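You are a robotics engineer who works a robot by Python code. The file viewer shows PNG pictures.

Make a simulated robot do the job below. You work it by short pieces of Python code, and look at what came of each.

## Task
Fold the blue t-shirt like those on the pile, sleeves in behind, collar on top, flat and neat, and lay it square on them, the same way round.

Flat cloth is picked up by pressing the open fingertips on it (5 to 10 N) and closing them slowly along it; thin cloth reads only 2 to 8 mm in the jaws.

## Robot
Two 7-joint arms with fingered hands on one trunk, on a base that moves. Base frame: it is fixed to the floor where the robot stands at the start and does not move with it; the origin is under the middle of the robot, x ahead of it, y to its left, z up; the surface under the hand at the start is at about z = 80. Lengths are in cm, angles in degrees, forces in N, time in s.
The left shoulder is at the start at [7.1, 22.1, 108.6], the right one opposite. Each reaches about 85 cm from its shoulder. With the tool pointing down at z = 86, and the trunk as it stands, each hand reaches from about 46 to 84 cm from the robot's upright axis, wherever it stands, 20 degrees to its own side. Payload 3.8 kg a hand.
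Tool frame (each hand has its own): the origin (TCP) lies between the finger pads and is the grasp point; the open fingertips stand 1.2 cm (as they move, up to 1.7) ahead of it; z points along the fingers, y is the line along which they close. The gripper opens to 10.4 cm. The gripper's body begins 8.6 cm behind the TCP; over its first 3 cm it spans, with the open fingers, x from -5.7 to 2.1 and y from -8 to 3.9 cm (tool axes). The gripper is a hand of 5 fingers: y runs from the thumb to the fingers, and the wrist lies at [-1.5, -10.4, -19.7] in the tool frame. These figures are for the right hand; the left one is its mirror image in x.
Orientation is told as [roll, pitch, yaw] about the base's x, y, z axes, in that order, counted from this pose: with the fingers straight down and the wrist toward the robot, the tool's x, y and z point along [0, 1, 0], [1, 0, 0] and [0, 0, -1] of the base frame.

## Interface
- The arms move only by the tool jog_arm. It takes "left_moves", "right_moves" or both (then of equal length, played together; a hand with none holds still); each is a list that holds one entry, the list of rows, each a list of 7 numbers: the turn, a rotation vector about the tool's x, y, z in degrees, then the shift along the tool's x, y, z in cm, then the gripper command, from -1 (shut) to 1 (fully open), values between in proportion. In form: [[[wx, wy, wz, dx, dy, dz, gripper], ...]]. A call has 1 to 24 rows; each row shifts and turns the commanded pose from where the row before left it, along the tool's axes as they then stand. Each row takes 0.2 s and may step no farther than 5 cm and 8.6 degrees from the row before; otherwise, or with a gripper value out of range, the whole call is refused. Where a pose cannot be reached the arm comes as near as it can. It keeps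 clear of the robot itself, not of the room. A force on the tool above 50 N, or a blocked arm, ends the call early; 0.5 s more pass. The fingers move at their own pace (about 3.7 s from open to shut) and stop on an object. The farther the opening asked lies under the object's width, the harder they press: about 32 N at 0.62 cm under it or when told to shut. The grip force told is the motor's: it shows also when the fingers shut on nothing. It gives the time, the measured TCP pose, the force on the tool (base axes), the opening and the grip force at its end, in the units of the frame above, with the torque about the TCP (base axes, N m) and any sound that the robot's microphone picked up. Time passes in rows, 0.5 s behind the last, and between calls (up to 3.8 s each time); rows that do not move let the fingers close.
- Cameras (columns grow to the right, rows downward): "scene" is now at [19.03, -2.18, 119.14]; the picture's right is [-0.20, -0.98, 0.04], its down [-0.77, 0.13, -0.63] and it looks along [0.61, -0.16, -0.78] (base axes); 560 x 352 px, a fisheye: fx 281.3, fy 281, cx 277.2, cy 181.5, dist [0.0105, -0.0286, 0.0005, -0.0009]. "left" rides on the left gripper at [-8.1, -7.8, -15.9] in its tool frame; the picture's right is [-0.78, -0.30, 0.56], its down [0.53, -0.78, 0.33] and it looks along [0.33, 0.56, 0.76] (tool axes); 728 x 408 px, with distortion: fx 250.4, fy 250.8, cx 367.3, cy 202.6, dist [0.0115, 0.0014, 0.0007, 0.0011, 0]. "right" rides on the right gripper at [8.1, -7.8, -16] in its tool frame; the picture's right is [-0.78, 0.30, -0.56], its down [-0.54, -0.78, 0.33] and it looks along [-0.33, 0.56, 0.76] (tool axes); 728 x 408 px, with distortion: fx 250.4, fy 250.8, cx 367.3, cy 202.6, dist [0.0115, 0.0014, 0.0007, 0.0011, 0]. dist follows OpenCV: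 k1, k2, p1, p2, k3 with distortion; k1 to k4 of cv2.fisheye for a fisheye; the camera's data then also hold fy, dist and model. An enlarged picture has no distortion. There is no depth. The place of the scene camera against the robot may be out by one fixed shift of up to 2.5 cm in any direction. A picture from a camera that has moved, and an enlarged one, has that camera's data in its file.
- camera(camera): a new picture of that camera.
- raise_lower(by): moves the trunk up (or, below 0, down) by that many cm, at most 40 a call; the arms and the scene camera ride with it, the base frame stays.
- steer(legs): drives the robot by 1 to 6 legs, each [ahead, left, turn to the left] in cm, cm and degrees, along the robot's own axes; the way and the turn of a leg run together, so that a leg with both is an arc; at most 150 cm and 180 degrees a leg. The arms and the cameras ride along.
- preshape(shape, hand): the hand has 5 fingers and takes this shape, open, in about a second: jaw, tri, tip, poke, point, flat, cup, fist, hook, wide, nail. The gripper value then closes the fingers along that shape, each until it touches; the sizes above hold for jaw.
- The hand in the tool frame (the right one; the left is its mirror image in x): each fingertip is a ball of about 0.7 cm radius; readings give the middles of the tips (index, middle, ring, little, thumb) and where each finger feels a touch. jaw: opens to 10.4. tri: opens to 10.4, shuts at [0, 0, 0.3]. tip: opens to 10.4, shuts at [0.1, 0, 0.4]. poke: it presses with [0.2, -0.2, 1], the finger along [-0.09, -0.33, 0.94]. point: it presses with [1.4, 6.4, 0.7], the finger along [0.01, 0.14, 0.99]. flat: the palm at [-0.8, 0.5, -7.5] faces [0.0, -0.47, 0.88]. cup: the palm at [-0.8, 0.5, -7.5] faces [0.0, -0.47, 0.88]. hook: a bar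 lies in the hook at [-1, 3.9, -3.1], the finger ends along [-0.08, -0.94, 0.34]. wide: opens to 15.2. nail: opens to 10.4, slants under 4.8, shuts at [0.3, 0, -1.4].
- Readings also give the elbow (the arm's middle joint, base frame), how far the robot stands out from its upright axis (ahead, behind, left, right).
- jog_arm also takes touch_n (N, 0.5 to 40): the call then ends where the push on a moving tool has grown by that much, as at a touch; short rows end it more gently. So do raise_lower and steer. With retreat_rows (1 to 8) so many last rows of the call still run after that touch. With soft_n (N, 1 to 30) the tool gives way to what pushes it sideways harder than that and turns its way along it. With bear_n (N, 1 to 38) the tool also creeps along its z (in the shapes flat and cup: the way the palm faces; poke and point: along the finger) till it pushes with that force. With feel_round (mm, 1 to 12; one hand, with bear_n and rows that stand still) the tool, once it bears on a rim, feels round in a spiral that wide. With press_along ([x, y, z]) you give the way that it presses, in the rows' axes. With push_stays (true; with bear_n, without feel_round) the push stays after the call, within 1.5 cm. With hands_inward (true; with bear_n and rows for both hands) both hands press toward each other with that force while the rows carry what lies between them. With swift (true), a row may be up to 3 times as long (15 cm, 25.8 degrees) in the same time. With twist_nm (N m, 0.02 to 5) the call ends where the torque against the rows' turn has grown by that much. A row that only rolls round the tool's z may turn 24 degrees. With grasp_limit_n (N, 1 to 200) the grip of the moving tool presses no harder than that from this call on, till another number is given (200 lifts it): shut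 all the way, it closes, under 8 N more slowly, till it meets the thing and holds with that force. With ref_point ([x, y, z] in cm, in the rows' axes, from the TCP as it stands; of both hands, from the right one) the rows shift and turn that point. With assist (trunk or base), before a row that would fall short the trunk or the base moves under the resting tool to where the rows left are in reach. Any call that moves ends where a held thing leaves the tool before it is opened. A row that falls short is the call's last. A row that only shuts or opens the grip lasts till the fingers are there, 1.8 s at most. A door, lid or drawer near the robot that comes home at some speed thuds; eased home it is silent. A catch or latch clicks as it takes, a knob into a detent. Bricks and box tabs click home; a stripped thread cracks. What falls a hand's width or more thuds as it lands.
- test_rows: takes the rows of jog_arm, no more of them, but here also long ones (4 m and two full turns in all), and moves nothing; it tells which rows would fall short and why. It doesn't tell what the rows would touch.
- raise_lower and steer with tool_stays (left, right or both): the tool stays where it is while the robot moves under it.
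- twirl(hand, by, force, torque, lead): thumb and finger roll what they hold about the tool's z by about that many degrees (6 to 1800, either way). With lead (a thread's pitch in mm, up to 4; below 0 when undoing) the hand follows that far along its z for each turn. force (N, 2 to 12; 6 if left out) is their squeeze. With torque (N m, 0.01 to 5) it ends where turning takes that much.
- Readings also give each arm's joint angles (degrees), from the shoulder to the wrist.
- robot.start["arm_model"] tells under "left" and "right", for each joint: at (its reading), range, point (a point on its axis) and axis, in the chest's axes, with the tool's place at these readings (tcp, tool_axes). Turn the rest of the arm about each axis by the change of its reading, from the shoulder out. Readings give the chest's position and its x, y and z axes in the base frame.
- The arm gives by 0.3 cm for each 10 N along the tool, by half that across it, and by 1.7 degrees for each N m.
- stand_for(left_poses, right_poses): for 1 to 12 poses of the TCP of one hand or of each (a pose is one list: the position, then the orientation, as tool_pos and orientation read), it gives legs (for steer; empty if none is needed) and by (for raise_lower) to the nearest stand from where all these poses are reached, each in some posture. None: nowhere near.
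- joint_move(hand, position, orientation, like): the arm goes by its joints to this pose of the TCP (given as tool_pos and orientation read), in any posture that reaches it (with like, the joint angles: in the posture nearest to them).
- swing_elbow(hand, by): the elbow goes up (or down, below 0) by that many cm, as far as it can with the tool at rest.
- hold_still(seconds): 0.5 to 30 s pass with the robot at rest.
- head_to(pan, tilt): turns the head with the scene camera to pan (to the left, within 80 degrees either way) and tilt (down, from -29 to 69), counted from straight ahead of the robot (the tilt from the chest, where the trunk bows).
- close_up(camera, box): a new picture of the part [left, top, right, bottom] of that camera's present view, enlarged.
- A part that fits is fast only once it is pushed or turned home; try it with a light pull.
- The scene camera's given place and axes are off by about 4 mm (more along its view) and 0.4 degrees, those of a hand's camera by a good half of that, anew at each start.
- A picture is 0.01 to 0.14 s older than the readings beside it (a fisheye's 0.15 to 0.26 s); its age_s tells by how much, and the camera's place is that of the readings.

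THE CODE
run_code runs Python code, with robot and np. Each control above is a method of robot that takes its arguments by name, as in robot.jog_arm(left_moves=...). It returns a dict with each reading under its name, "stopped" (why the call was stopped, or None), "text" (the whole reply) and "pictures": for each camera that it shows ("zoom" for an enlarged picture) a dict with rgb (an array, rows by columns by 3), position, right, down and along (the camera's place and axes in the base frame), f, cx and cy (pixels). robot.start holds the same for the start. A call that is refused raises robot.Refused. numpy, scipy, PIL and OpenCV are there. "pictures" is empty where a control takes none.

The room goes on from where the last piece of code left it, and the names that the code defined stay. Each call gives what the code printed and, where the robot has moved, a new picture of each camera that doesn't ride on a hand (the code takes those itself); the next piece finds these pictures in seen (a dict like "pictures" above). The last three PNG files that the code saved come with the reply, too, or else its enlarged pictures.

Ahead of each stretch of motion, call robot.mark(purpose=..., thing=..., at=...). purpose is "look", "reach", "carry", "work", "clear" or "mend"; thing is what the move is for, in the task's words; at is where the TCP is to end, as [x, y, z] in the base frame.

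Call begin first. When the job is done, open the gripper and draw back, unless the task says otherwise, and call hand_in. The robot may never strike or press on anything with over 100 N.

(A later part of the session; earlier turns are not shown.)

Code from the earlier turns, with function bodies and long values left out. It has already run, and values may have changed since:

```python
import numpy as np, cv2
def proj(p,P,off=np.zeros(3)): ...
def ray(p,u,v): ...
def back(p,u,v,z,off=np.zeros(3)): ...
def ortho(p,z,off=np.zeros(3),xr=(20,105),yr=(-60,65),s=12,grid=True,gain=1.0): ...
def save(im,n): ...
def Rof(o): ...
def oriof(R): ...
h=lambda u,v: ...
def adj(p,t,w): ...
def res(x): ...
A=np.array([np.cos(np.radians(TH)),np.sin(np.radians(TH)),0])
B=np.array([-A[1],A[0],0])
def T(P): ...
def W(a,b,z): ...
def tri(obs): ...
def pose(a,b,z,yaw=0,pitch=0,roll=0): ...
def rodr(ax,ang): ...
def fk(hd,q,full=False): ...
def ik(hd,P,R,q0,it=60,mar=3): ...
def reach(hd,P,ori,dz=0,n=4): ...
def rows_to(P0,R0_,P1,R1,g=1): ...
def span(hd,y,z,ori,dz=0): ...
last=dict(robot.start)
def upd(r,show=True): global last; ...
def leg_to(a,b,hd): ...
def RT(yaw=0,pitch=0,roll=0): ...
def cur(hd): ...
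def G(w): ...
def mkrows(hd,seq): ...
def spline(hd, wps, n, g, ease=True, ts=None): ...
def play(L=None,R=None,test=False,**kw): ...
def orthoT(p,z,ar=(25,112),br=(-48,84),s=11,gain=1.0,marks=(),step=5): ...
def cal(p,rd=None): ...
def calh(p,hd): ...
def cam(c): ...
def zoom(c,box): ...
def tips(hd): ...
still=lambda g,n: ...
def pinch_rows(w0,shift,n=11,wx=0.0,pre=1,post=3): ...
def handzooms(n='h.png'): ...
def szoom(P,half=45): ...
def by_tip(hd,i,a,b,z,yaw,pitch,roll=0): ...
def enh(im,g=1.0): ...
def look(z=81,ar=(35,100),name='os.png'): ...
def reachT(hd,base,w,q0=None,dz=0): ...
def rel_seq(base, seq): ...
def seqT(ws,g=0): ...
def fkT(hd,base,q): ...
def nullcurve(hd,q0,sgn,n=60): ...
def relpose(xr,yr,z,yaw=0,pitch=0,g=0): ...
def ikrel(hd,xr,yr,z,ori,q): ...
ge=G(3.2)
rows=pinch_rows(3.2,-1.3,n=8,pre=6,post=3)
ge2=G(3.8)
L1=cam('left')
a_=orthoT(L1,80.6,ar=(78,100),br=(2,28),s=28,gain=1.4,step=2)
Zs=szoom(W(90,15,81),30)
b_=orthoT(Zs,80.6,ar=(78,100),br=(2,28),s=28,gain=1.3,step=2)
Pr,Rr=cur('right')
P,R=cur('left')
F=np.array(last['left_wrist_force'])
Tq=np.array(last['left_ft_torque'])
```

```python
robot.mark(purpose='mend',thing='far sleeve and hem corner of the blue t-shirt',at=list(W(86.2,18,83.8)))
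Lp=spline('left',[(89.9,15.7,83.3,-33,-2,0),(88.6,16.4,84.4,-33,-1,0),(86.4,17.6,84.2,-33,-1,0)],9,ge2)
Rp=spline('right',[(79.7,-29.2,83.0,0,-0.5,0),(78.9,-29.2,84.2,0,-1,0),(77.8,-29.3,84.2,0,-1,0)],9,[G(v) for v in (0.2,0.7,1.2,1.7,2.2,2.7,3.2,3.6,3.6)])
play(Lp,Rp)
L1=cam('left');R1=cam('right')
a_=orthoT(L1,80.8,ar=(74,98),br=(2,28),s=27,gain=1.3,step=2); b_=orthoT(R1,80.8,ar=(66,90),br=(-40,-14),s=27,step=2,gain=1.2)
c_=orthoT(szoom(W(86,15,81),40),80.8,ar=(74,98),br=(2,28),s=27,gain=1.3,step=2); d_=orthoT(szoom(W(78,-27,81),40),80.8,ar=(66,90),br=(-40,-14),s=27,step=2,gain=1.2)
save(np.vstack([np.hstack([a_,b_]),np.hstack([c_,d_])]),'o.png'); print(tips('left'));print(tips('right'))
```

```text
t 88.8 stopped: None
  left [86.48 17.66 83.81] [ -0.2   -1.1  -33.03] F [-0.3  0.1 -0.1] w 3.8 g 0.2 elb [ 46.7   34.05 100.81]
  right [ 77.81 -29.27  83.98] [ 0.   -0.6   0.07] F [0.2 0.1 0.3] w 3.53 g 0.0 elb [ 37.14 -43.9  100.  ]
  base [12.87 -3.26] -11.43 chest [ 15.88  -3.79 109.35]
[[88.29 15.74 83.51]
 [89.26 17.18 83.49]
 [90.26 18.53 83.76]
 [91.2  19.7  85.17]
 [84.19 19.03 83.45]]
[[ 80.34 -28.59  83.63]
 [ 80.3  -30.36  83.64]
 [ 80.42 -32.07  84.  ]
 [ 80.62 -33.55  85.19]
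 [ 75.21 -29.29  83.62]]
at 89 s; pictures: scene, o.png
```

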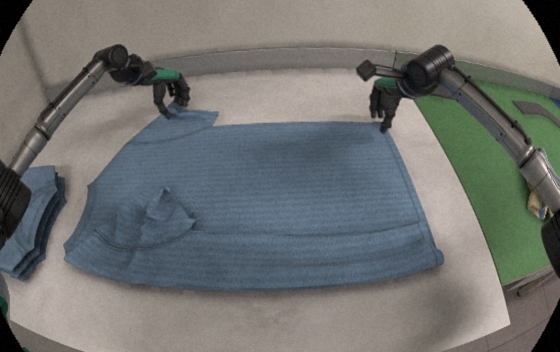

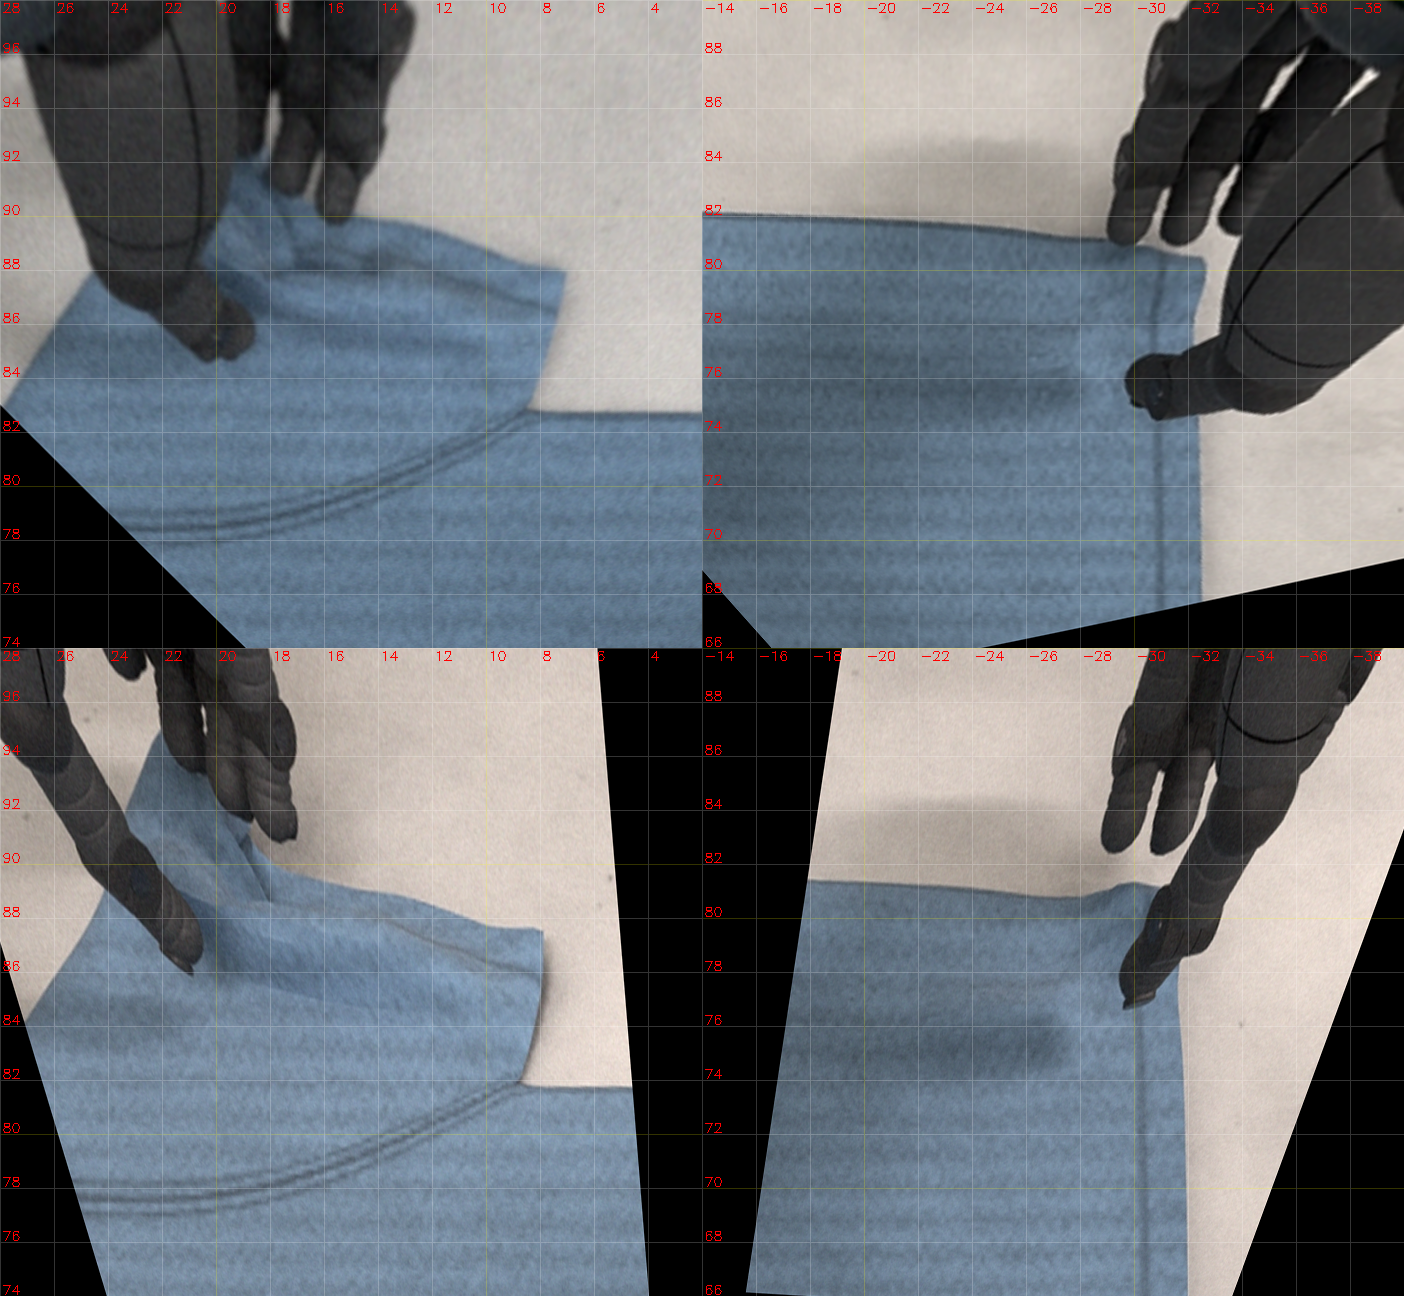

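```python
play(spline('left',[(86.8,17.4,82.0,-33,-1.5,0)],4,ge2),spline('right',[(77.6,-29.2,82.0,0,-1.2,0)],4,G(3.6)))
robot.mark(purpose='work',thing='pinch the far edge of the blue t-shirt',at=list(W(86,18,81.4)))
r=upd(robot.jog_arm(left_moves=[pinch_rows(3.8,-0.9,n=9,pre=5,post=3)],right_moves=[pinch_rows(3.6,-0.9,n=9,pre=5,post=3)],bear_n=7))
handzooms()
save(np.hstack([szoom(cur('left')[0],30)['rgb'],szoom(cur('right')[0],30)['rgb']]),'s.png')
S4=cam('scene'); save(orthoT(S4,80.6,ar=(30,102),br=(-48,60),s=13),'os.png')
```

```text
t 90.1 stopped: None
  left [86.82 17.39 81.98] [  0.    -1.5  -33.13] F [ 0.  -0.1  0. ] w 3.8 g 0.1 elb [ 46.74  33.65 100.09]
  right [ 77.63 -29.24  82.  ] [ 0.   -1.1  -0.03] F [ 0.3 -0.2  0.4] w 3.53 g 0.1 elb [ 36.76 -44.02  99.1 ]
  base [12.87 -3.26] -11.43 chest [ 15.87  -3.79 109.35]
t 96.4 stopped: None
  left [86.04 17.73 81.35] [  0.1   -2.1  -33.23] F [-0.4 -1.5  6.9] w 0.59 g 32.0 elb [46.07 34.39 99.81]
  right [ 76.77 -29.16  81.42] [ 0.2  -1.8   0.07] F [0.1 0.8 7.3] w 0.36 g 31.7 elb [ 35.97 -44.49  98.59]
  base [12.87 -3.26] -11.43 chest [ 15.69  -3.78 109.36]
at 98 s; pictures: scene, h.png, s.png, os.png
```

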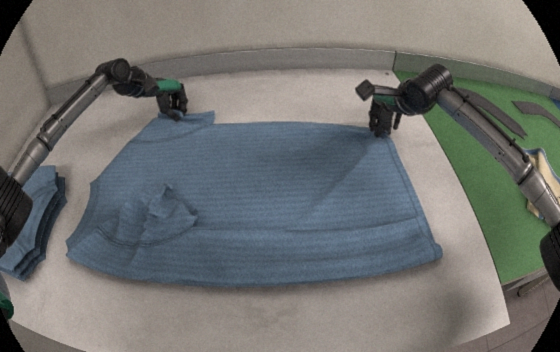

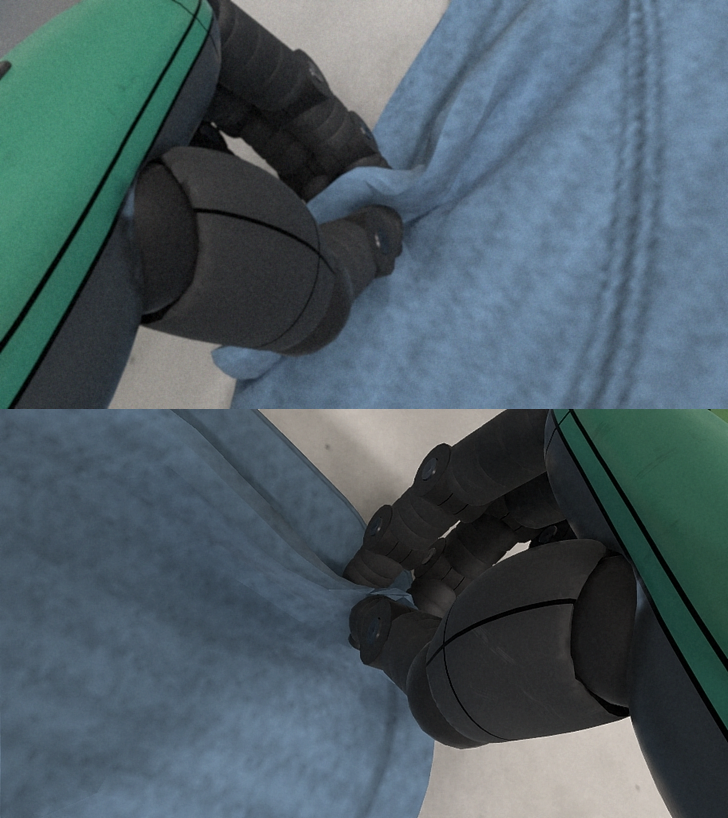

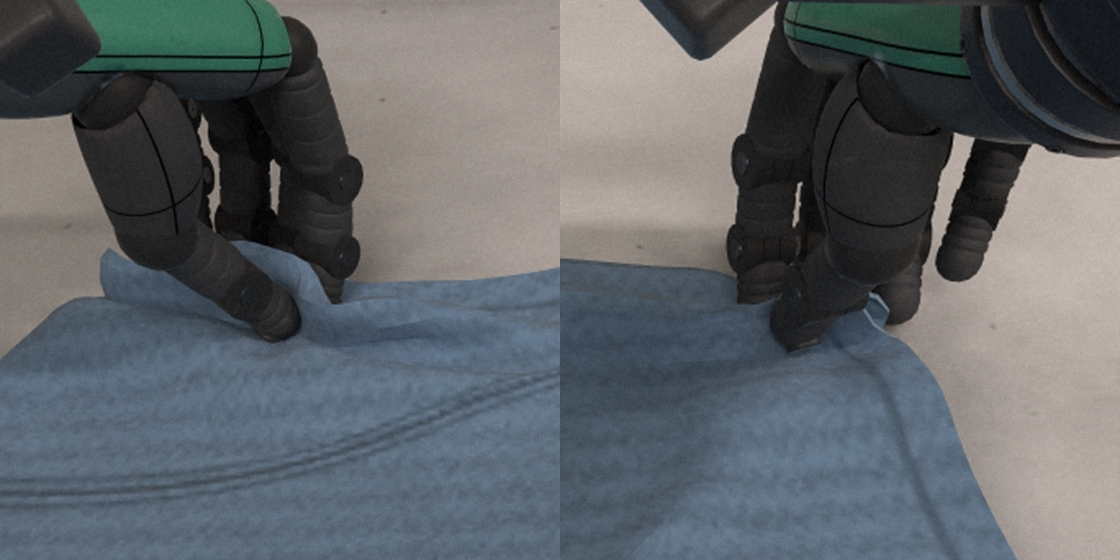

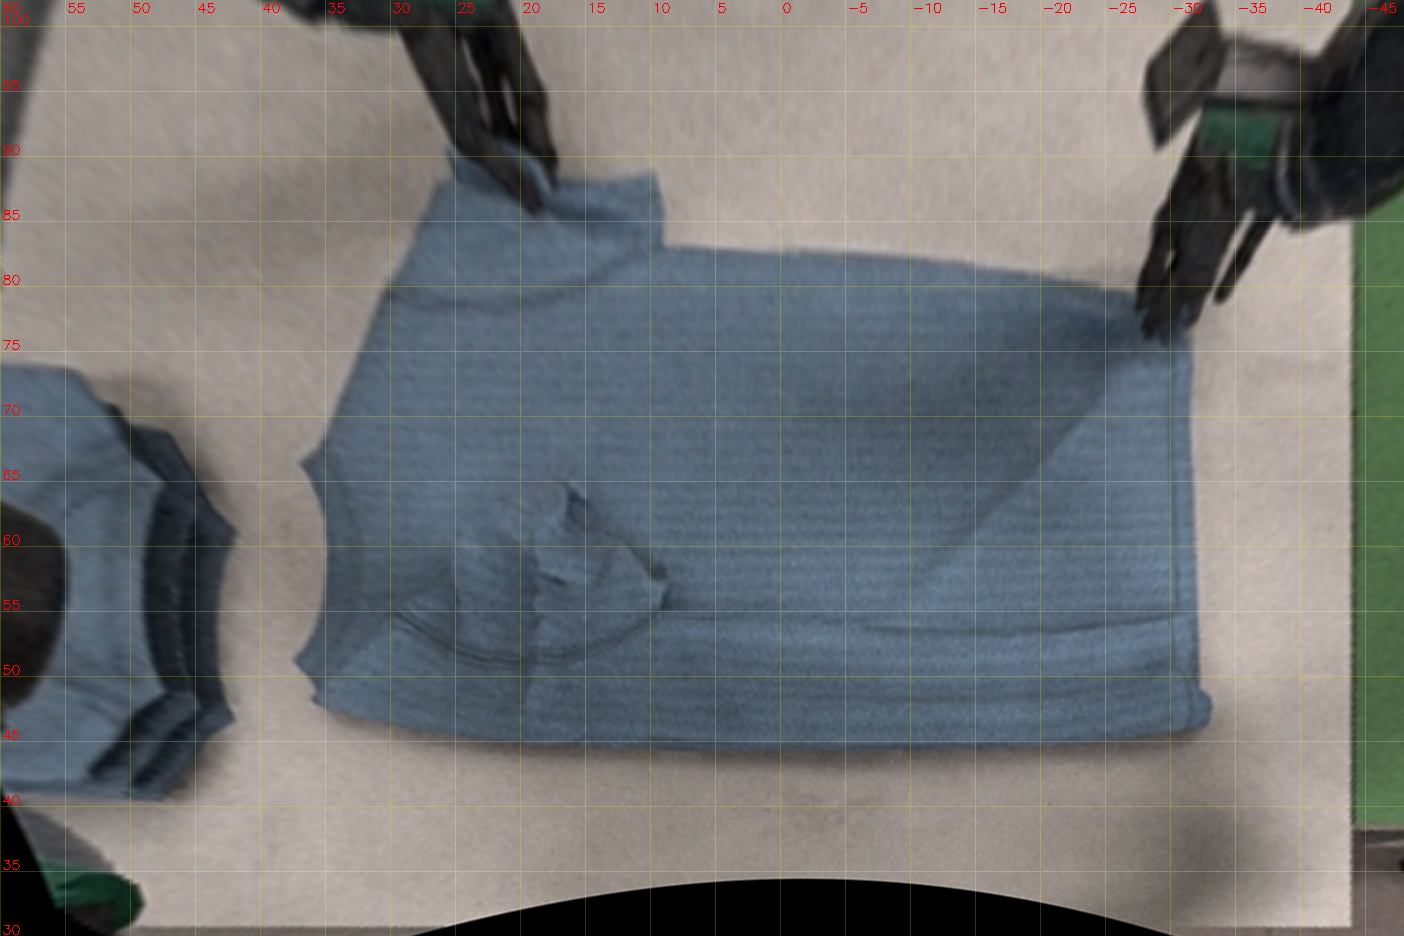

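```python
robot.mark(purpose='work',thing='fold the far side and sleeve of the blue t-shirt in',at=list(W(61,17.7,84.5)))
FB=73.3
wl=[(FB+12.0*np.cos(np.radians(t)),17.7,81.4+11.6*np.sin(np.radians(t)),-33+33*t/100,-2-10*t/100,0) for t in (22,48,75,100)]
wr=[(76.2,-29.2,83.2,0,-3,0),(75.2,-29.2,84.4,0,-6,0),(73.9,-29.2,85.1,0,-9,0),(72.4,-29.2,85.3,0,-13,0)]
ts=[.22,.48,.75,1]
Lp=spline('left',wl,14,-1,ts=ts); Rp=spline('right',wr,14,-1,ts=ts)
r=play(Lp,Rp,test=True)
if 'every row is in reach' in r['text']:
    play(Lp,Rp)
    handzooms()
    save(np.hstack([szoom(W(72,17,87),65)['rgb'],szoom(W(72,-20,83),65)['rgb']]),'s.png')
    save(np.vstack([np.clip(cam('left')['rgb']*1.4,0,255).astype(np.uint8),cam('right')['rgb']]),'o.png')
```

```text
every row is in reach
left fingertips at the last pose, as now bent (base frame): [[74.4, -6.0, 92.4], [74.6, -4.5, 92.4], [74.7, -2.9, 92.6], [75.2, -1.5, 93.8], [73.2, -5.2, 92.4]]
right fingertips at the last pose, as now bent (base frame): [[60.9, -50.0, 84.6], [60.0, -51.6, 84.7], [59.1, -53.1, 84.8], [58.6, -54.5, 86.1], [59.5, -50.2, 84.7]]
t 101.2 stopped: None
  left [71.36 17.68 92.47] [  0.3  -11.3    0.07] F [-0.3  0.   0. ] w 0.53 g 31.7 elb [ 35.91  43.88 106.09]
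  right [ 72.44 -29.23  84.76] [ -0.3  -12.5   -0.03] F [0.6 0.1 0.1] w 0.2 g 31.8 elb [ 30.8  -48.95  98.2 ]
  base [12.87 -3.26] -11.43 chest [ 15.89  -3.78 109.33]
at 101 s; pictures: scene, h.png, s.png, o.png
```

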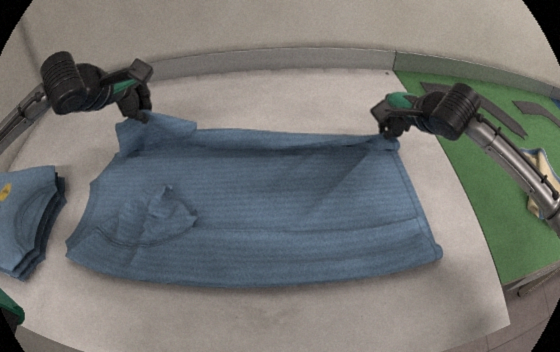

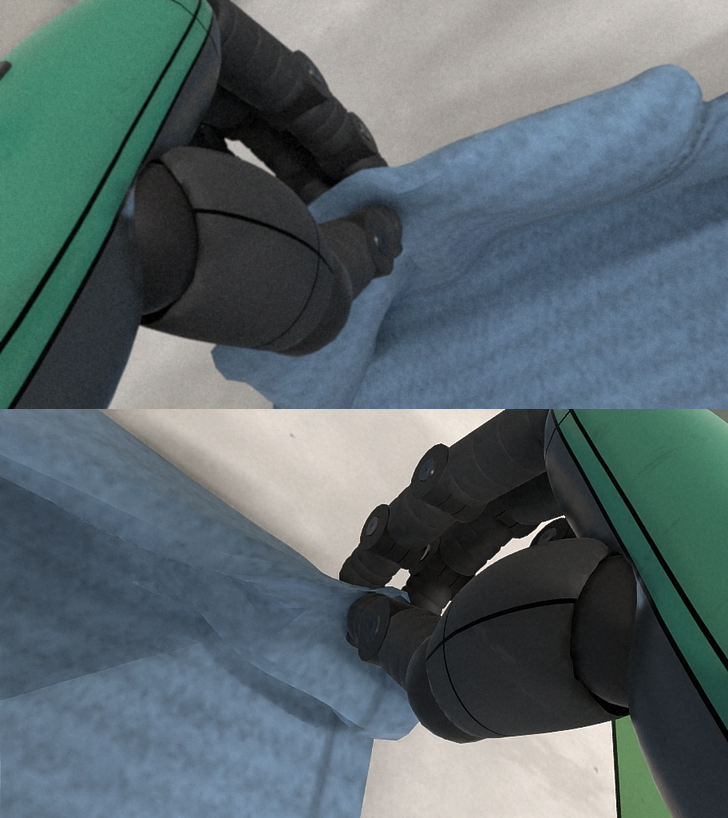

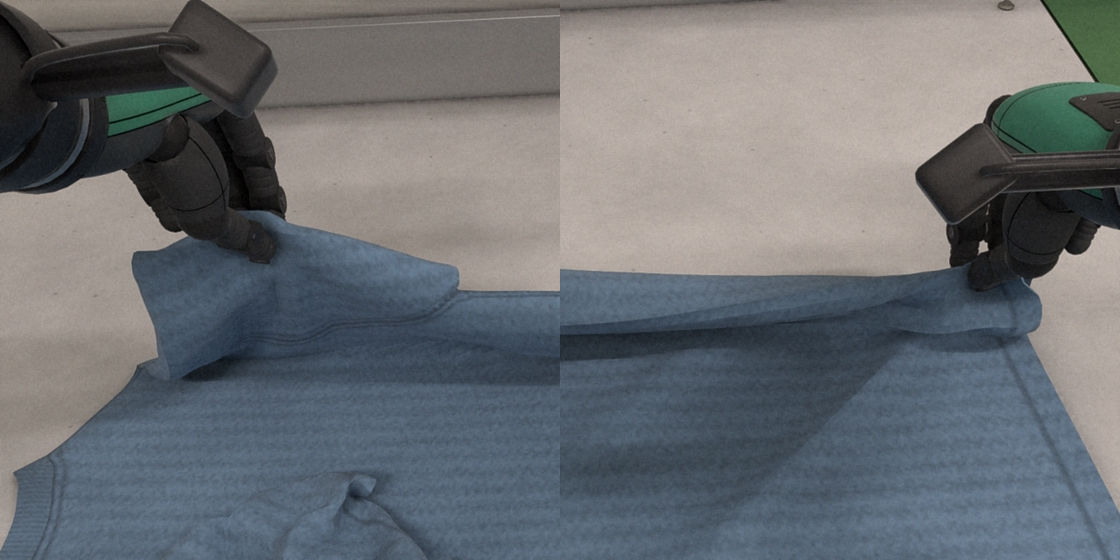

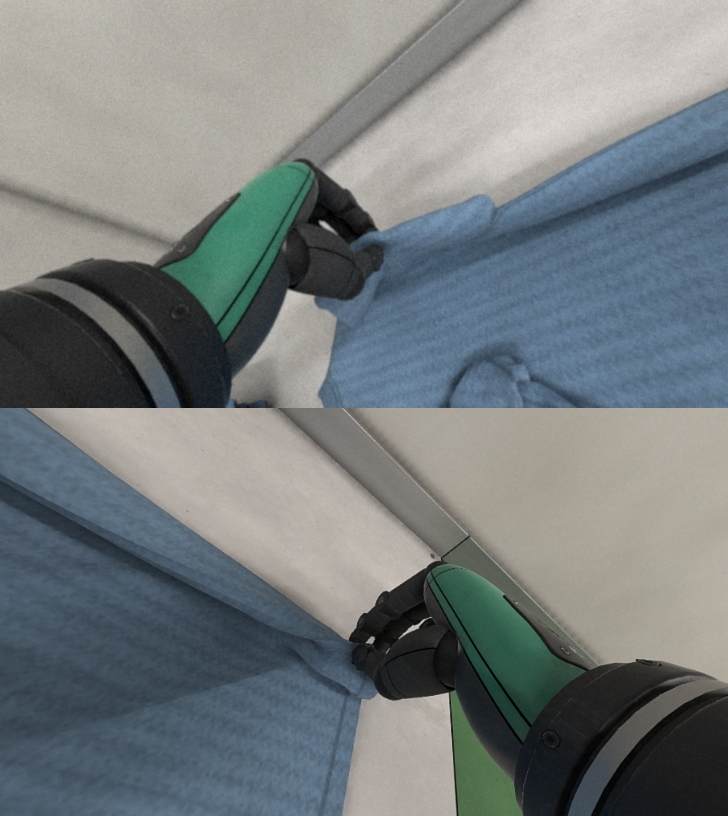

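```python
r=upd(robot.steer(legs=[leg_to(3,-3,-6)],tool_stays='both'))
wl=[(66.5,17.7,90.8,8,-20,0),(63.0,17.7,88.3,15,-27,0),(61.2,17.7,86.2,20,-32,0)]
wr=[(71.0,-29.2,85.2,0,-21,0),(69.7,-29.2,85.0,0,-28,0),(68.7,-29.2,84.5,0,-34,0)]
ts=[.38,.72,1]
Lp=spline('left',wl,12,-1,ts=ts); Rp=spline('right',wr,12,-1,ts=ts)
r=play(Lp,Rp,test=True)
if 'every row is in reach' in r['text']:
    play(Lp,Rp)
    handzooms()
    save(np.hstack([szoom(W(65,17,84),65)['rgb'],szoom(W(68,-20,83),65)['rgb']]),'s.png')
    S4=cam('scene'); save(orthoT(S4,81,ar=(30,92),br=(-48,50),s=14),'os.png')
```

```text
t 104.1 stopped: None
  left [71.22 17.76 92.4 ] [  0.4  -11.3    0.47] F [-0.1 -0.1 -0.1] w 0.53 g 32.4 elb [ 31.93  38.7  101.5 ]
  right [ 72.29 -29.17  84.71] [ -0.2  -12.4    0.07] F [ 0.4 -0.1  0.1] w 0.2 g 31.8 elb [ 27.94 -44.41  99.09]
  base [ 3.25 -2.98] -5.73 chest [  5.9   -3.25 109.39]
every row is in reach
left fingertips at the last pose, as now bent (base frame): [[64.8, -2.4, 86.6], [64.5, -1.0, 86.5], [64.0, 0.6, 86.6], [63.4, 2.1, 87.6], [63.4, -2.0, 86.1]]
right fingertips at the last pose, as now bent (base frame): [[57.4, -48.9, 84.7], [56.5, -50.4, 84.6], [55.5, -51.9, 84.7], [54.6, -53.2, 85.8], [56.0, -49.0, 84.4]]
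t 107.1 stopped: None
  left [61.17 17.7  86.26] [  0.   -32.    20.07] F [-0.3 -0.2  0. ] w 0.53 g 31.9 elb [26.52 41.32 97.52]
  right [ 68.66 -29.21  84.51] [  0.2  -34.1   -0.23] F [0.3 0.  0.5] w 0.2 g 31.3 elb [ 20.91 -47.96  95.09]
  base [ 3.27 -2.99] -5.73 chest [  5.85  -3.26 109.4 ]
at 107 s; pictures: scene, h.png, s.png, os.png
```

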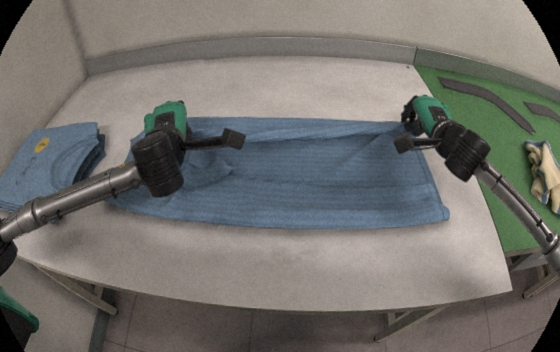

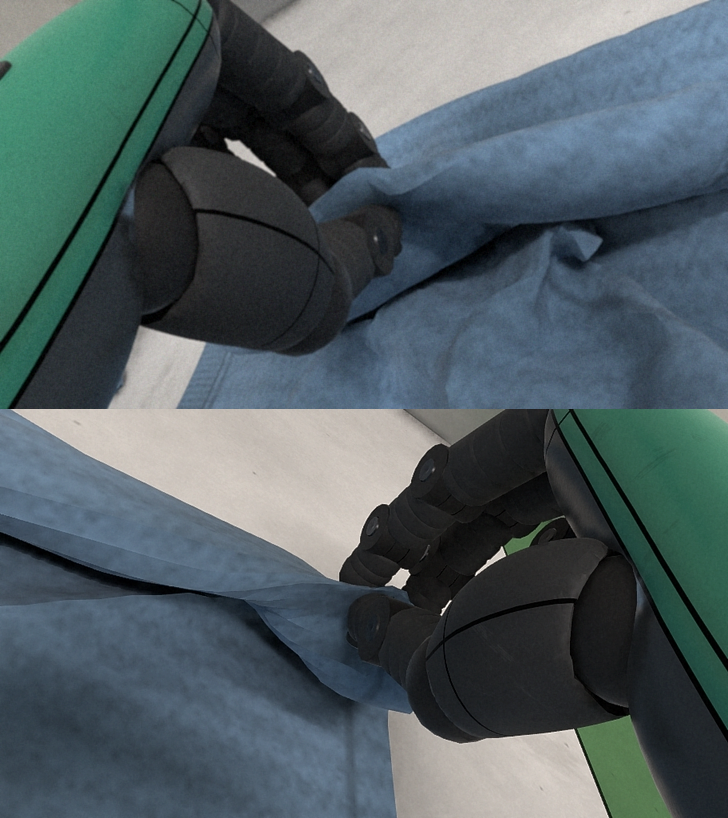

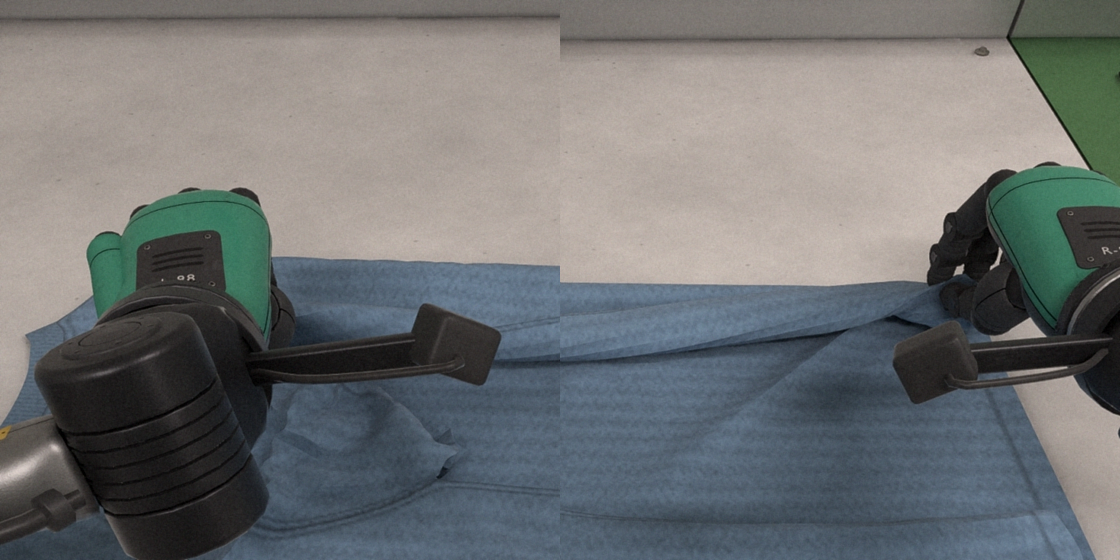

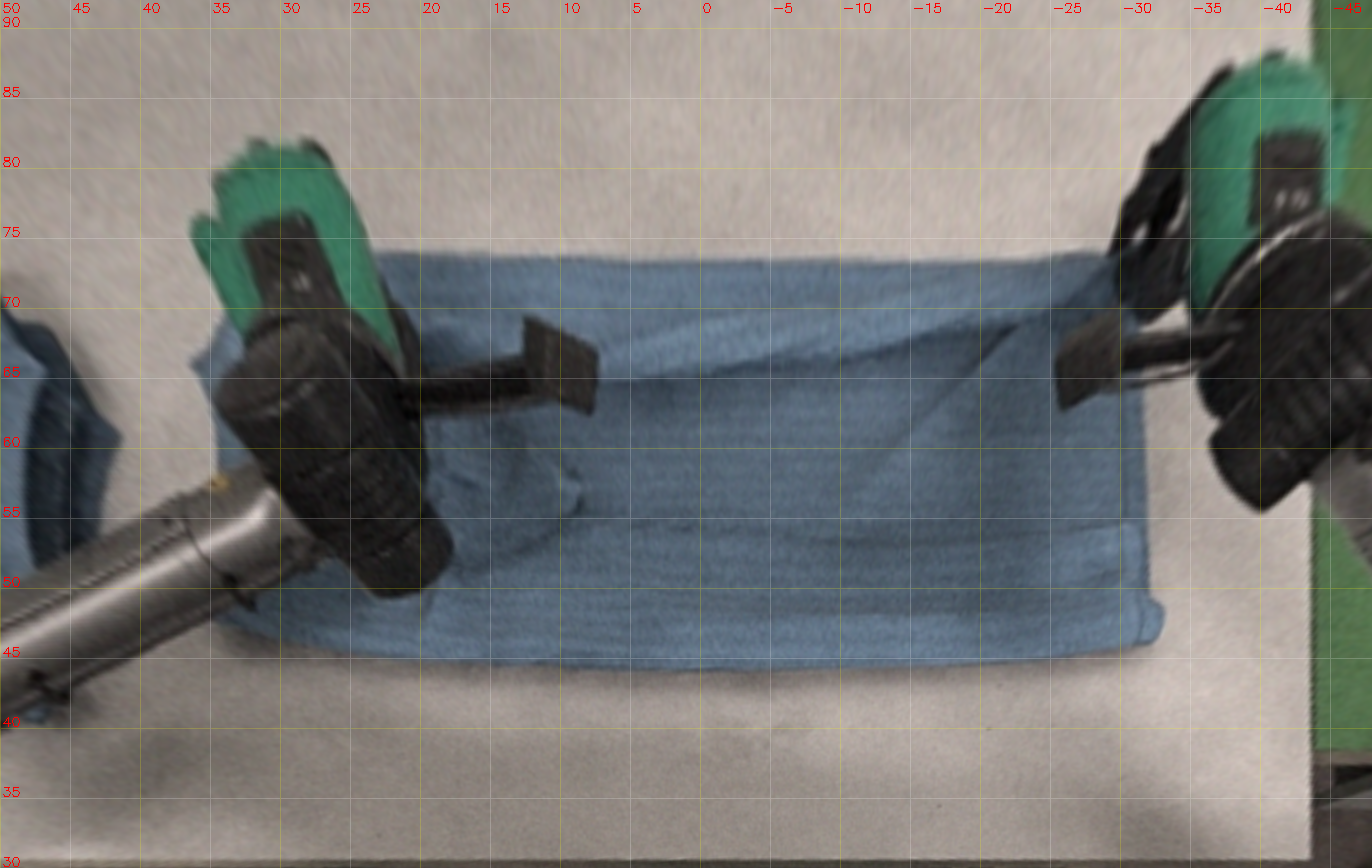

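```python
play(spline('left',[(59.8,17.7,85.8,20,-34,0)],3,-1),spline('right',[(67.4,-29.2,84.3,0,-36,0)],3,-1))
robot.mark(purpose='clear',thing='far flap of the blue t-shirt',at=list(W(57,17.5,90)))
gs=[G(min(4.5,0.55*(i+1)+0.4)) for i in range(11)]
Lp=spline('left',[(59.0,17.5,86.6,18,-30,0),(57.5,17.3,90,5,-15,0)],11,gs,ease=False,ts=[.5,1]); Rp=spline('right',[(66.6,-29.2,85.2,0,-30,0),(64.5,-29.2,88.5,0,-12,0)],11,gs,ease=False,ts=[.5,1])
play(Lp,Rp)
save(np.vstack([np.clip(cam('left')['rgb']*1.4,0,255).astype(np.uint8),np.clip(cam('right')['rgb']*1.3,0,255).astype(np.uint8)]),'h.png')
save(np.hstack([szoom(W(63,15,83),70)['rgb'],szoom(W(66,-18,82),70)['rgb']]),'s.png')
L1=cam('left');R1=cam('right')
a_=orthoT(L1,82,ar=(42,78),br=(-6,34),s=18,gain=1.4); b_=orthoT(R1,81.5,ar=(42,78),br=(-40,0),s=18,gain=1.3)
save(np.hstack([a_,b_]),'o.png')
```

```text
t 108.2 stopped: None
  left [59.82 17.65 85.71] [ -0.2  -33.8   20.07] F [-0.3 -0.3 -0.3] w 0.53 g 31.9 elb [25.96 41.79 97.79]
  right [ 67.38 -29.19  84.26] [ -0.1  -35.8   -0.03] F [0.3 0.2 0.1] w 0.2 g 32.2 elb [ 19.66 -48.37  94.72]
  base [ 3.26 -2.98] -5.73 chest [  5.84  -3.24 109.44]
t 110.8 stopped: None
  left [57.43 17.33 90.07] [  0.4  -15.4    4.97] F [-0.5  0.  -0.2] w 4.26 g 0.1 elb [ 23.86  44.68 103.11]
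  right [ 64.48 -29.25  88.56] [ -0.1  -12.4    0.37] F [0.5 0.3 0. ] w 4.32 g 0.0 elb [ 23.11 -48.93 100.09]
  base [ 3.26 -2.98] -5.73 chest [  5.82  -3.25 109.41]
at 111 s; pictures: scene, h.png, s.png, o.png
```

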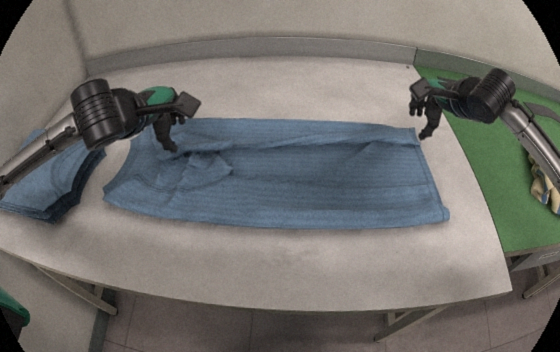

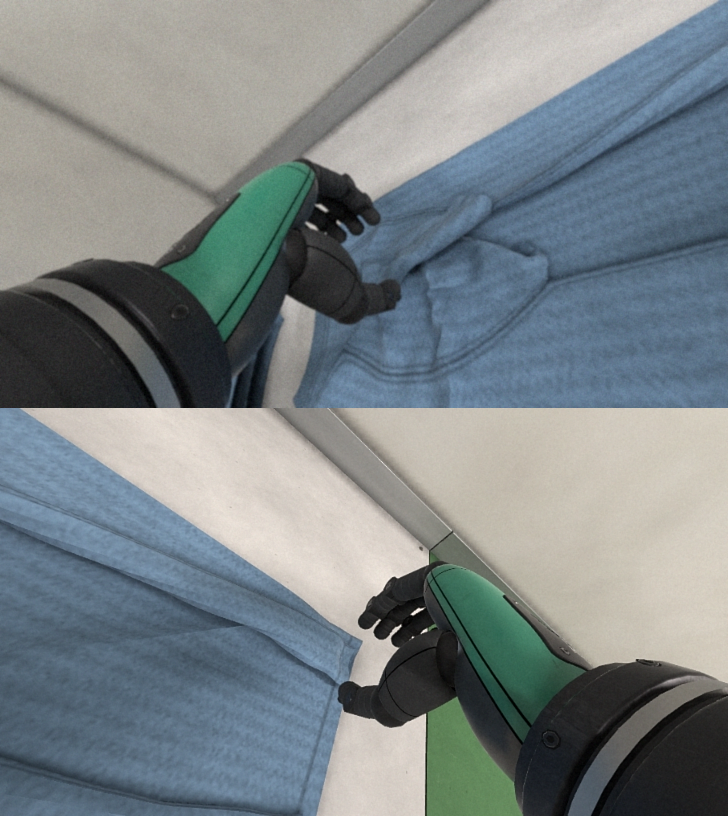

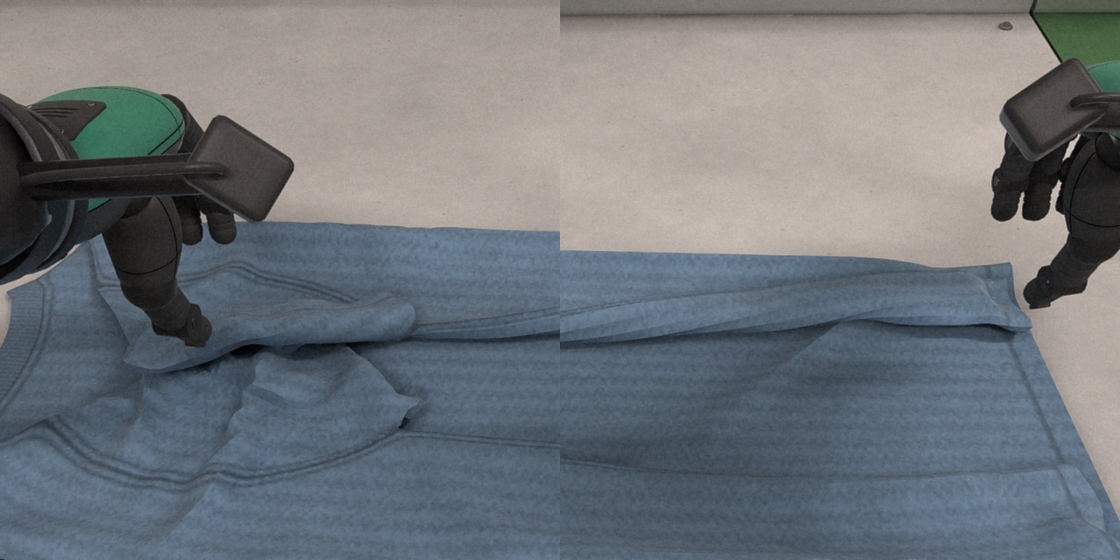

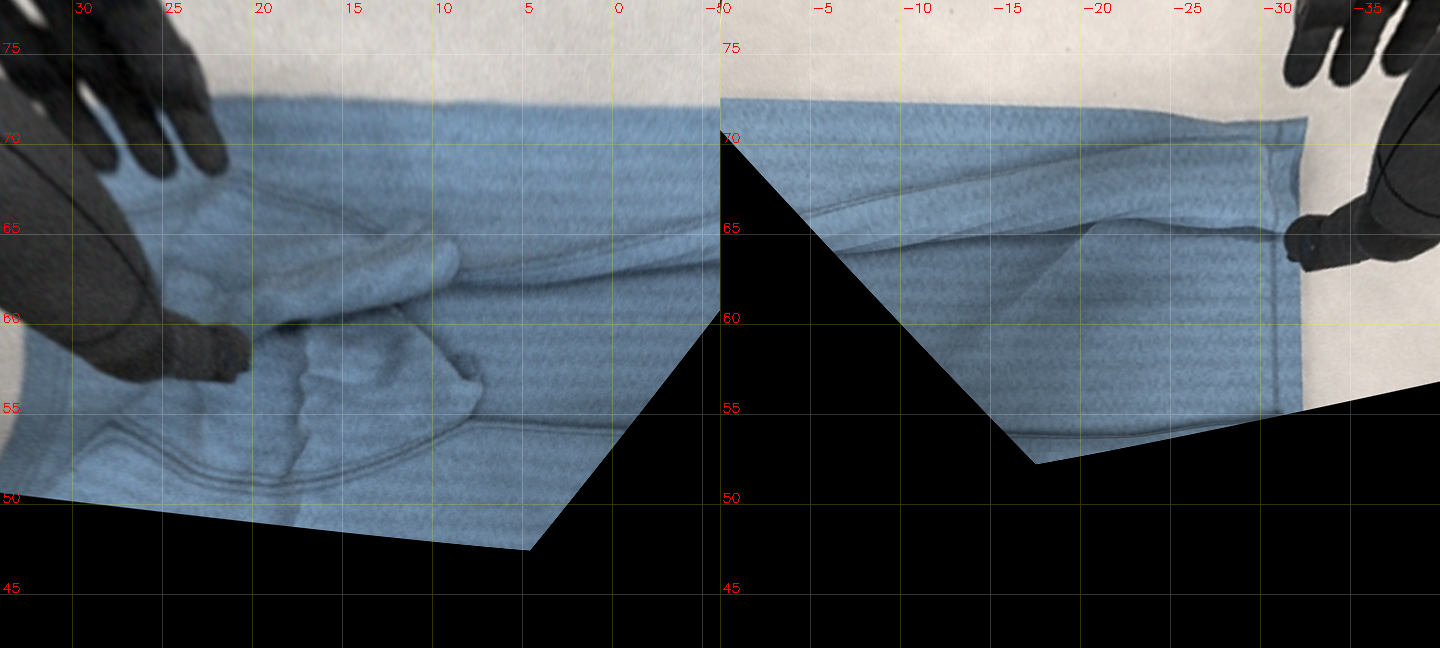

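```python
from scipy.ndimage import gaussian_filter
def samp(p,z,ar,br,s,off=(0,0)):
    as_=ar[1]-np.arange(int((ar[1]-ar[0])*s))/s; bs=br[1]-np.arange(int((br[1]-br[0])*s))/s
    X,Y=np.meshgrid(as_+off[0],bs+off[1],indexing='ij'); uv=proj(p,X[...,None]*A+Y[...,None]*B+np.array([0,0,z])).astype(np.float32)
    g=p['rgb'].astype(np.float32); im=cv2.remap(g,uv[...,0],uv[...,1],cv2.INTER_LINEAR)
    ok=(im[...,2]>im[...,0]*1.15)&(im[...,2]>25)
    l=np.log(im.mean(2)+5); return (gaussian_filter(l,s*0.08)-gaussian_filter(l,s*0.5))*ok,ok
def sweep(p,q,ar,br,zs,s=8,off=(0,0),win=0.9):
    out=[]
    for z in zs:
        a,oa=samp(p,z,ar,br,s); b,ob=samp(q,z,ar,br,s,off); a=np.clip(a,-.04,.04); b=np.clip(b,-.04,.04)
        f=lambda x:gaussian_filter(x,win*s)
        out.append(f(a*b)/np.sqrt(f(a*a)*f(b*b)+1e-12)*(oa&ob))
    return np.array(out)
def hmap(p,q,ar,br,zs=np.arange(79,86.1,0.15),s=8):
    best=None
    d=T(p['position'])[:2]-T(q['position'])[:2]; n=np.array([-d[1],d[0]])/np.linalg.norm(d)
    for o in np.arange(-1.2,1.21,0.2):
        c=sweep(p,q,ar,br,zs[::2],s,tuple(n*o)); sc=c.max(0).mean()
        if best is None or sc>best[0]: best=(sc,o)
    c=sweep(p,q,ar,br,zs,s,tuple(n*best[1])); return zs[c.argmax(0)],c.max(0),best
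def ptab(H,C,ar,br,s=8,st=2,thr=0.45):
    bs=np.arange(br[1]-1,br[0],-st); print('a\\b '+''.join('%5d'%b for b in bs))
    for a in np.arange(ar[1]-1,ar[0],-st):
        print('%4d'%a+''.join(('%5.1f'%(H[int((ar[1]-a)*s),int((br[1]-b)*s)]-80) if C[int((ar[1]-a)*s),int((br[1]-b)*s)]>thr else '    .') for b in bs))
ZsL=szoom(W(58,13,82),65); ZsR=szoom(W(60,-17,82),70)
ZhL=zoom('left',[300,120,620,408]); ZhR=zoom('right',[40,80,380,408])
H,C,bst=hmap(ZsL,ZhL,(46,76),(-4,30)); print(bst); ptab(H,C,(46,76),(-4,30))
H,C,bst=hmap(ZsR,ZhR,(46,76),(-34,0)); print(bst); ptab(H,C,(46,76),(-34,0))
```

```text
(np.float32(0.38960972), np.float64(0.7999999999999996))
a\b    29   27   25   23   21   19   17   15   13   11    9    7    5    3    1   -1   -3
  75    .    .    .    . -0.4 -0.4 -0.4 -0.5 -0.5 -0.8 -0.5 -0.7 -0.7 -1.0    .    .    .
  73    .    .    . -0.4 -0.2  0.5  0.5  0.7  1.0  1.0  0.8  0.8  0.8 -0.7    .    .    .
  71    .    .    .    .  0.4 -0.2 -0.2  0.1  0.5  0.8  0.8  0.8  0.7  0.7    .    .    .
  69    .    .    .    .  0.8  0.2  0.1  0.1  0.2  0.4  0.2  0.2  0.2  0.4  2.2    .    .
  67    .    .    .  0.8  0.8  0.5  0.5  0.5  0.8  0.8  0.4  0.2  0.4  0.4  3.4    .    .
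  65    .    .    .  1.7    .    .    .    .    .  1.6  1.1  0.7  0.4    .  4.4    .    .
  63    .    .    .    .    .    .  2.6    .    .  0.8  1.0  0.4  0.4  0.5  5.3    .    .
  61    .    .  1.7  1.9    .    .  2.5  2.5  1.9  0.7  0.1  0.1  0.1  0.1    .    .    .
  59    .    .    .    .    .  2.9  2.9  1.1  1.6  1.7  0.2  0.1  0.1  0.1  5.3    .    .
  57    .    .    .    .    .  1.0  2.3  1.3  1.3  2.2  3.1  3.2  0.1  0.2    .    .    .
  55    .    .  1.1    .    .  1.0  1.6  1.0  1.3  1.3  1.7    .  5.5  2.8  2.8    .    .
  53    .    .  1.3  1.4  1.0    .  1.7  0.7  0.7  0.7  1.0  1.1  1.1  1.3  0.7    .    .
  51    .    .  1.3  1.3  1.1    .    .  0.7  0.7  0.7  0.7  1.0  1.3    .    .    .    .
  49    .    .    .  6.1  1.1    .    .    .    .  0.7  0.7  1.0    .    .    .    .    .
  47    .    .    .    .    .    .    .    .    .    .    .    .    .    .    .    .    .
(np.float32(0.32424292), np.float64(0.3999999999999997))
a\b    -1   -3   -5   -7   -9  -11  -13  -15  -17  -19  -21  -23  -25  -27  -29  -31  -33
  75    .    .    .    .    .    .    .    .    .    .    .    .    .    .    .    .    .
  73    .    .    .    .  0.2  0.4  0.4  0.5  0.5  0.5  0.5  0.4    .    .    .    . -0.2
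  71    .    .    . -0.2 -0.1  0.1  0.2  0.2  0.5  0.8  0.8  1.1  1.3  1.3  1.3  1.0    .
  69    . -0.5 -0.1  0.1    .  0.8  0.8  0.7  1.1  1.3  1.4  1.6  1.6  1.4  1.4  1.1    .
  67    . -0.1  0.5  0.8  1.0  0.8  0.8  1.3  0.2  0.5  0.7  0.4  1.7  1.6  1.6  1.0    .
  65    .    .    . -0.5 -0.5 -0.5 -0.4 -0.4 -0.2 -0.1 -0.2 -0.4 -0.4 -0.2 -0.4 -0.4    .
  63    .    .    .    . -0.7 -0.5 -0.4 -0.4 -0.2 -0.2 -0.4 -0.4 -0.4 -0.4 -0.2 -0.2 -0.7
  61    .    .    .    .    . -0.5 -0.4 -0.2 -0.4 -0.4 -0.4 -0.4 -0.4 -0.4 -0.2 -0.2 -0.7
  59    .    .    .    .    .    . -0.2 -0.4 -0.4 -0.4 -0.4 -0.4 -0.4 -0.2 -0.2 -0.2 -0.5
  57    .    .    .    .    .    .    . -0.4 -0.4 -0.4 -0.4 -0.4 -0.4 -0.2 -0.2 -0.2    .
  55    .    .    .    .    .    .    .    . -0.2  2.9  5.6    .    .    .    .    .    .
  53    .    .    .    .    .    .    .    .    .    .    .    .    .    .    .    .    .
  51    .    .    .    .    .    .    .    .    .    .    .    .    .    .    .    .    .
  49    .    .    .    .    .    .    .    .    .    .    .    .    .    .    .    .    .
  47    .    .    .    .    .    .    .    .    .    .    .    .    .    .    .    .    .
at 111 s; pictures: 275_zoom.png, 276_zoom.png, 277_zoom.png
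```

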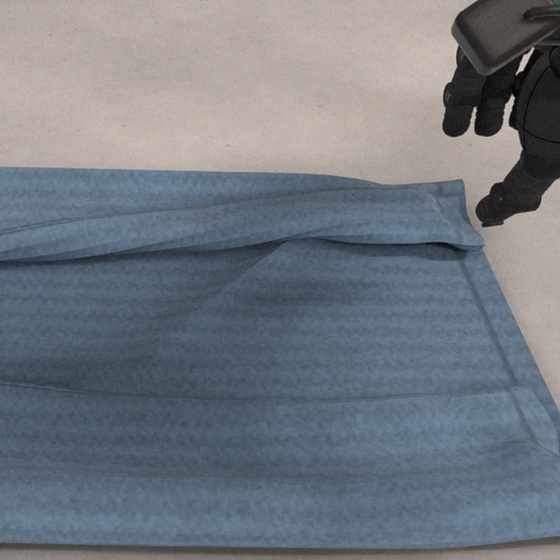

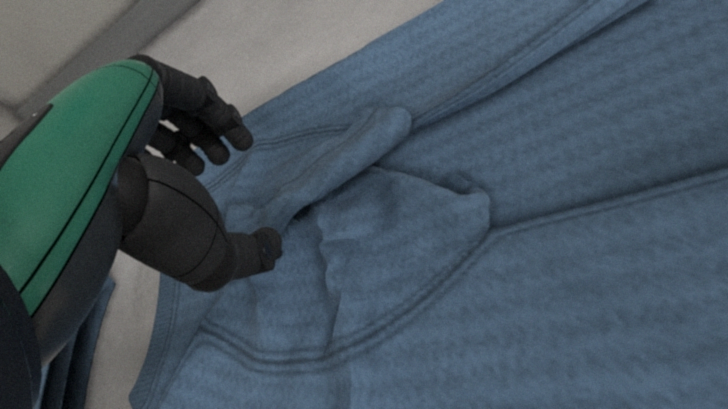

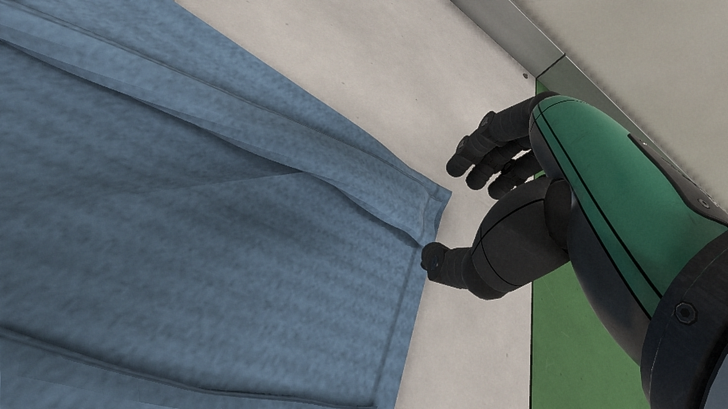

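```python
robot.mark(purpose='work',thing='smooth the far sleeve and side edge of the blue t-shirt',at=list(W(52,13,85)))
gw=G(4.3)
wl=[by_tip('left',1,66.5,18.5,87.0,16,6),by_tip('left',1,67.6,18.3,82.7,20,12)]
wr=[by_tip('right',1,72.0,-26.5,86.3,0,5),by_tip('right',1,73.2,-26,82.4,0,12)]
Lp=spline('left',wl,8,gw,ts=[.6,1]); Rp=spline('right',wr,8,gw,ts=[.6,1])
play(Lp,Rp)
wl=[by_tip('left',1,62,16.3,82.9,20,12),by_tip('left',1,57.5,14.6,83.5,20,12),by_tip('left',1,54.5,13.5,84.6,20,12)]
wr=[by_tip('right',1,67,-26,82.4,0,12),by_tip('right',1,62,-26,82.5,0,12),by_tip('right',1,59,-26,83.2,0,12)]
ts=[.42,.78,1]
play(spline('left',wl,13,gw,ts=ts),spline('right',wr,13,gw,ts=ts))
save(np.hstack([szoom(W(63,15,83),70)['rgb'],szoom(W(63,-18,82),70)['rgb']]),'s.png')
save(np.vstack([np.clip(cam('left')['rgb']*1.4,0,255).astype(np.uint8),np.clip(cam('right')['rgb']*1.3,0,255).astype(np.uint8)]),'h.png')
S4=cam('scene'); save(orthoT(S4,81,ar=(30,92),br=(-48,50),s=14),'os.png')
```

```text
t 112.9 stopped: None
  left [65.3  16.36 83.64] [ 0.   12.3  20.07] F [-0.4  0.  -0.1] w 4.26 g 0.0 elb [33.64 35.68 99.11]
  right [ 70.51 -24.87  83.32] [-0.2  12.2  -0.13] F [0.  0.2 0.4] w 4.22 g 0.0 elb [ 33.54 -37.08 101.48]
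  base [ 3.27 -2.99] -5.73 chest [  5.82  -3.26 109.48]
t 115.9 stopped: None
  left [52.28 11.56 85.64] [-0.1  11.9  19.77] F [-0.5  0.3 -0.3] w 4.26 g 0.0 elb [30.48 38.85 98.81]
  right [ 56.34 -24.97  84.24] [ 0.   11.9  -0.13] F [ 0.  -0.1  0. ] w 4.22 g 0.1 elb [ 25.27 -47.16  99.51]
  base [ 3.26 -2.98] -5.73 chest [  5.81  -3.25 109.43]
at 116 s; pictures: scene, s.png, h.png, os.png
```

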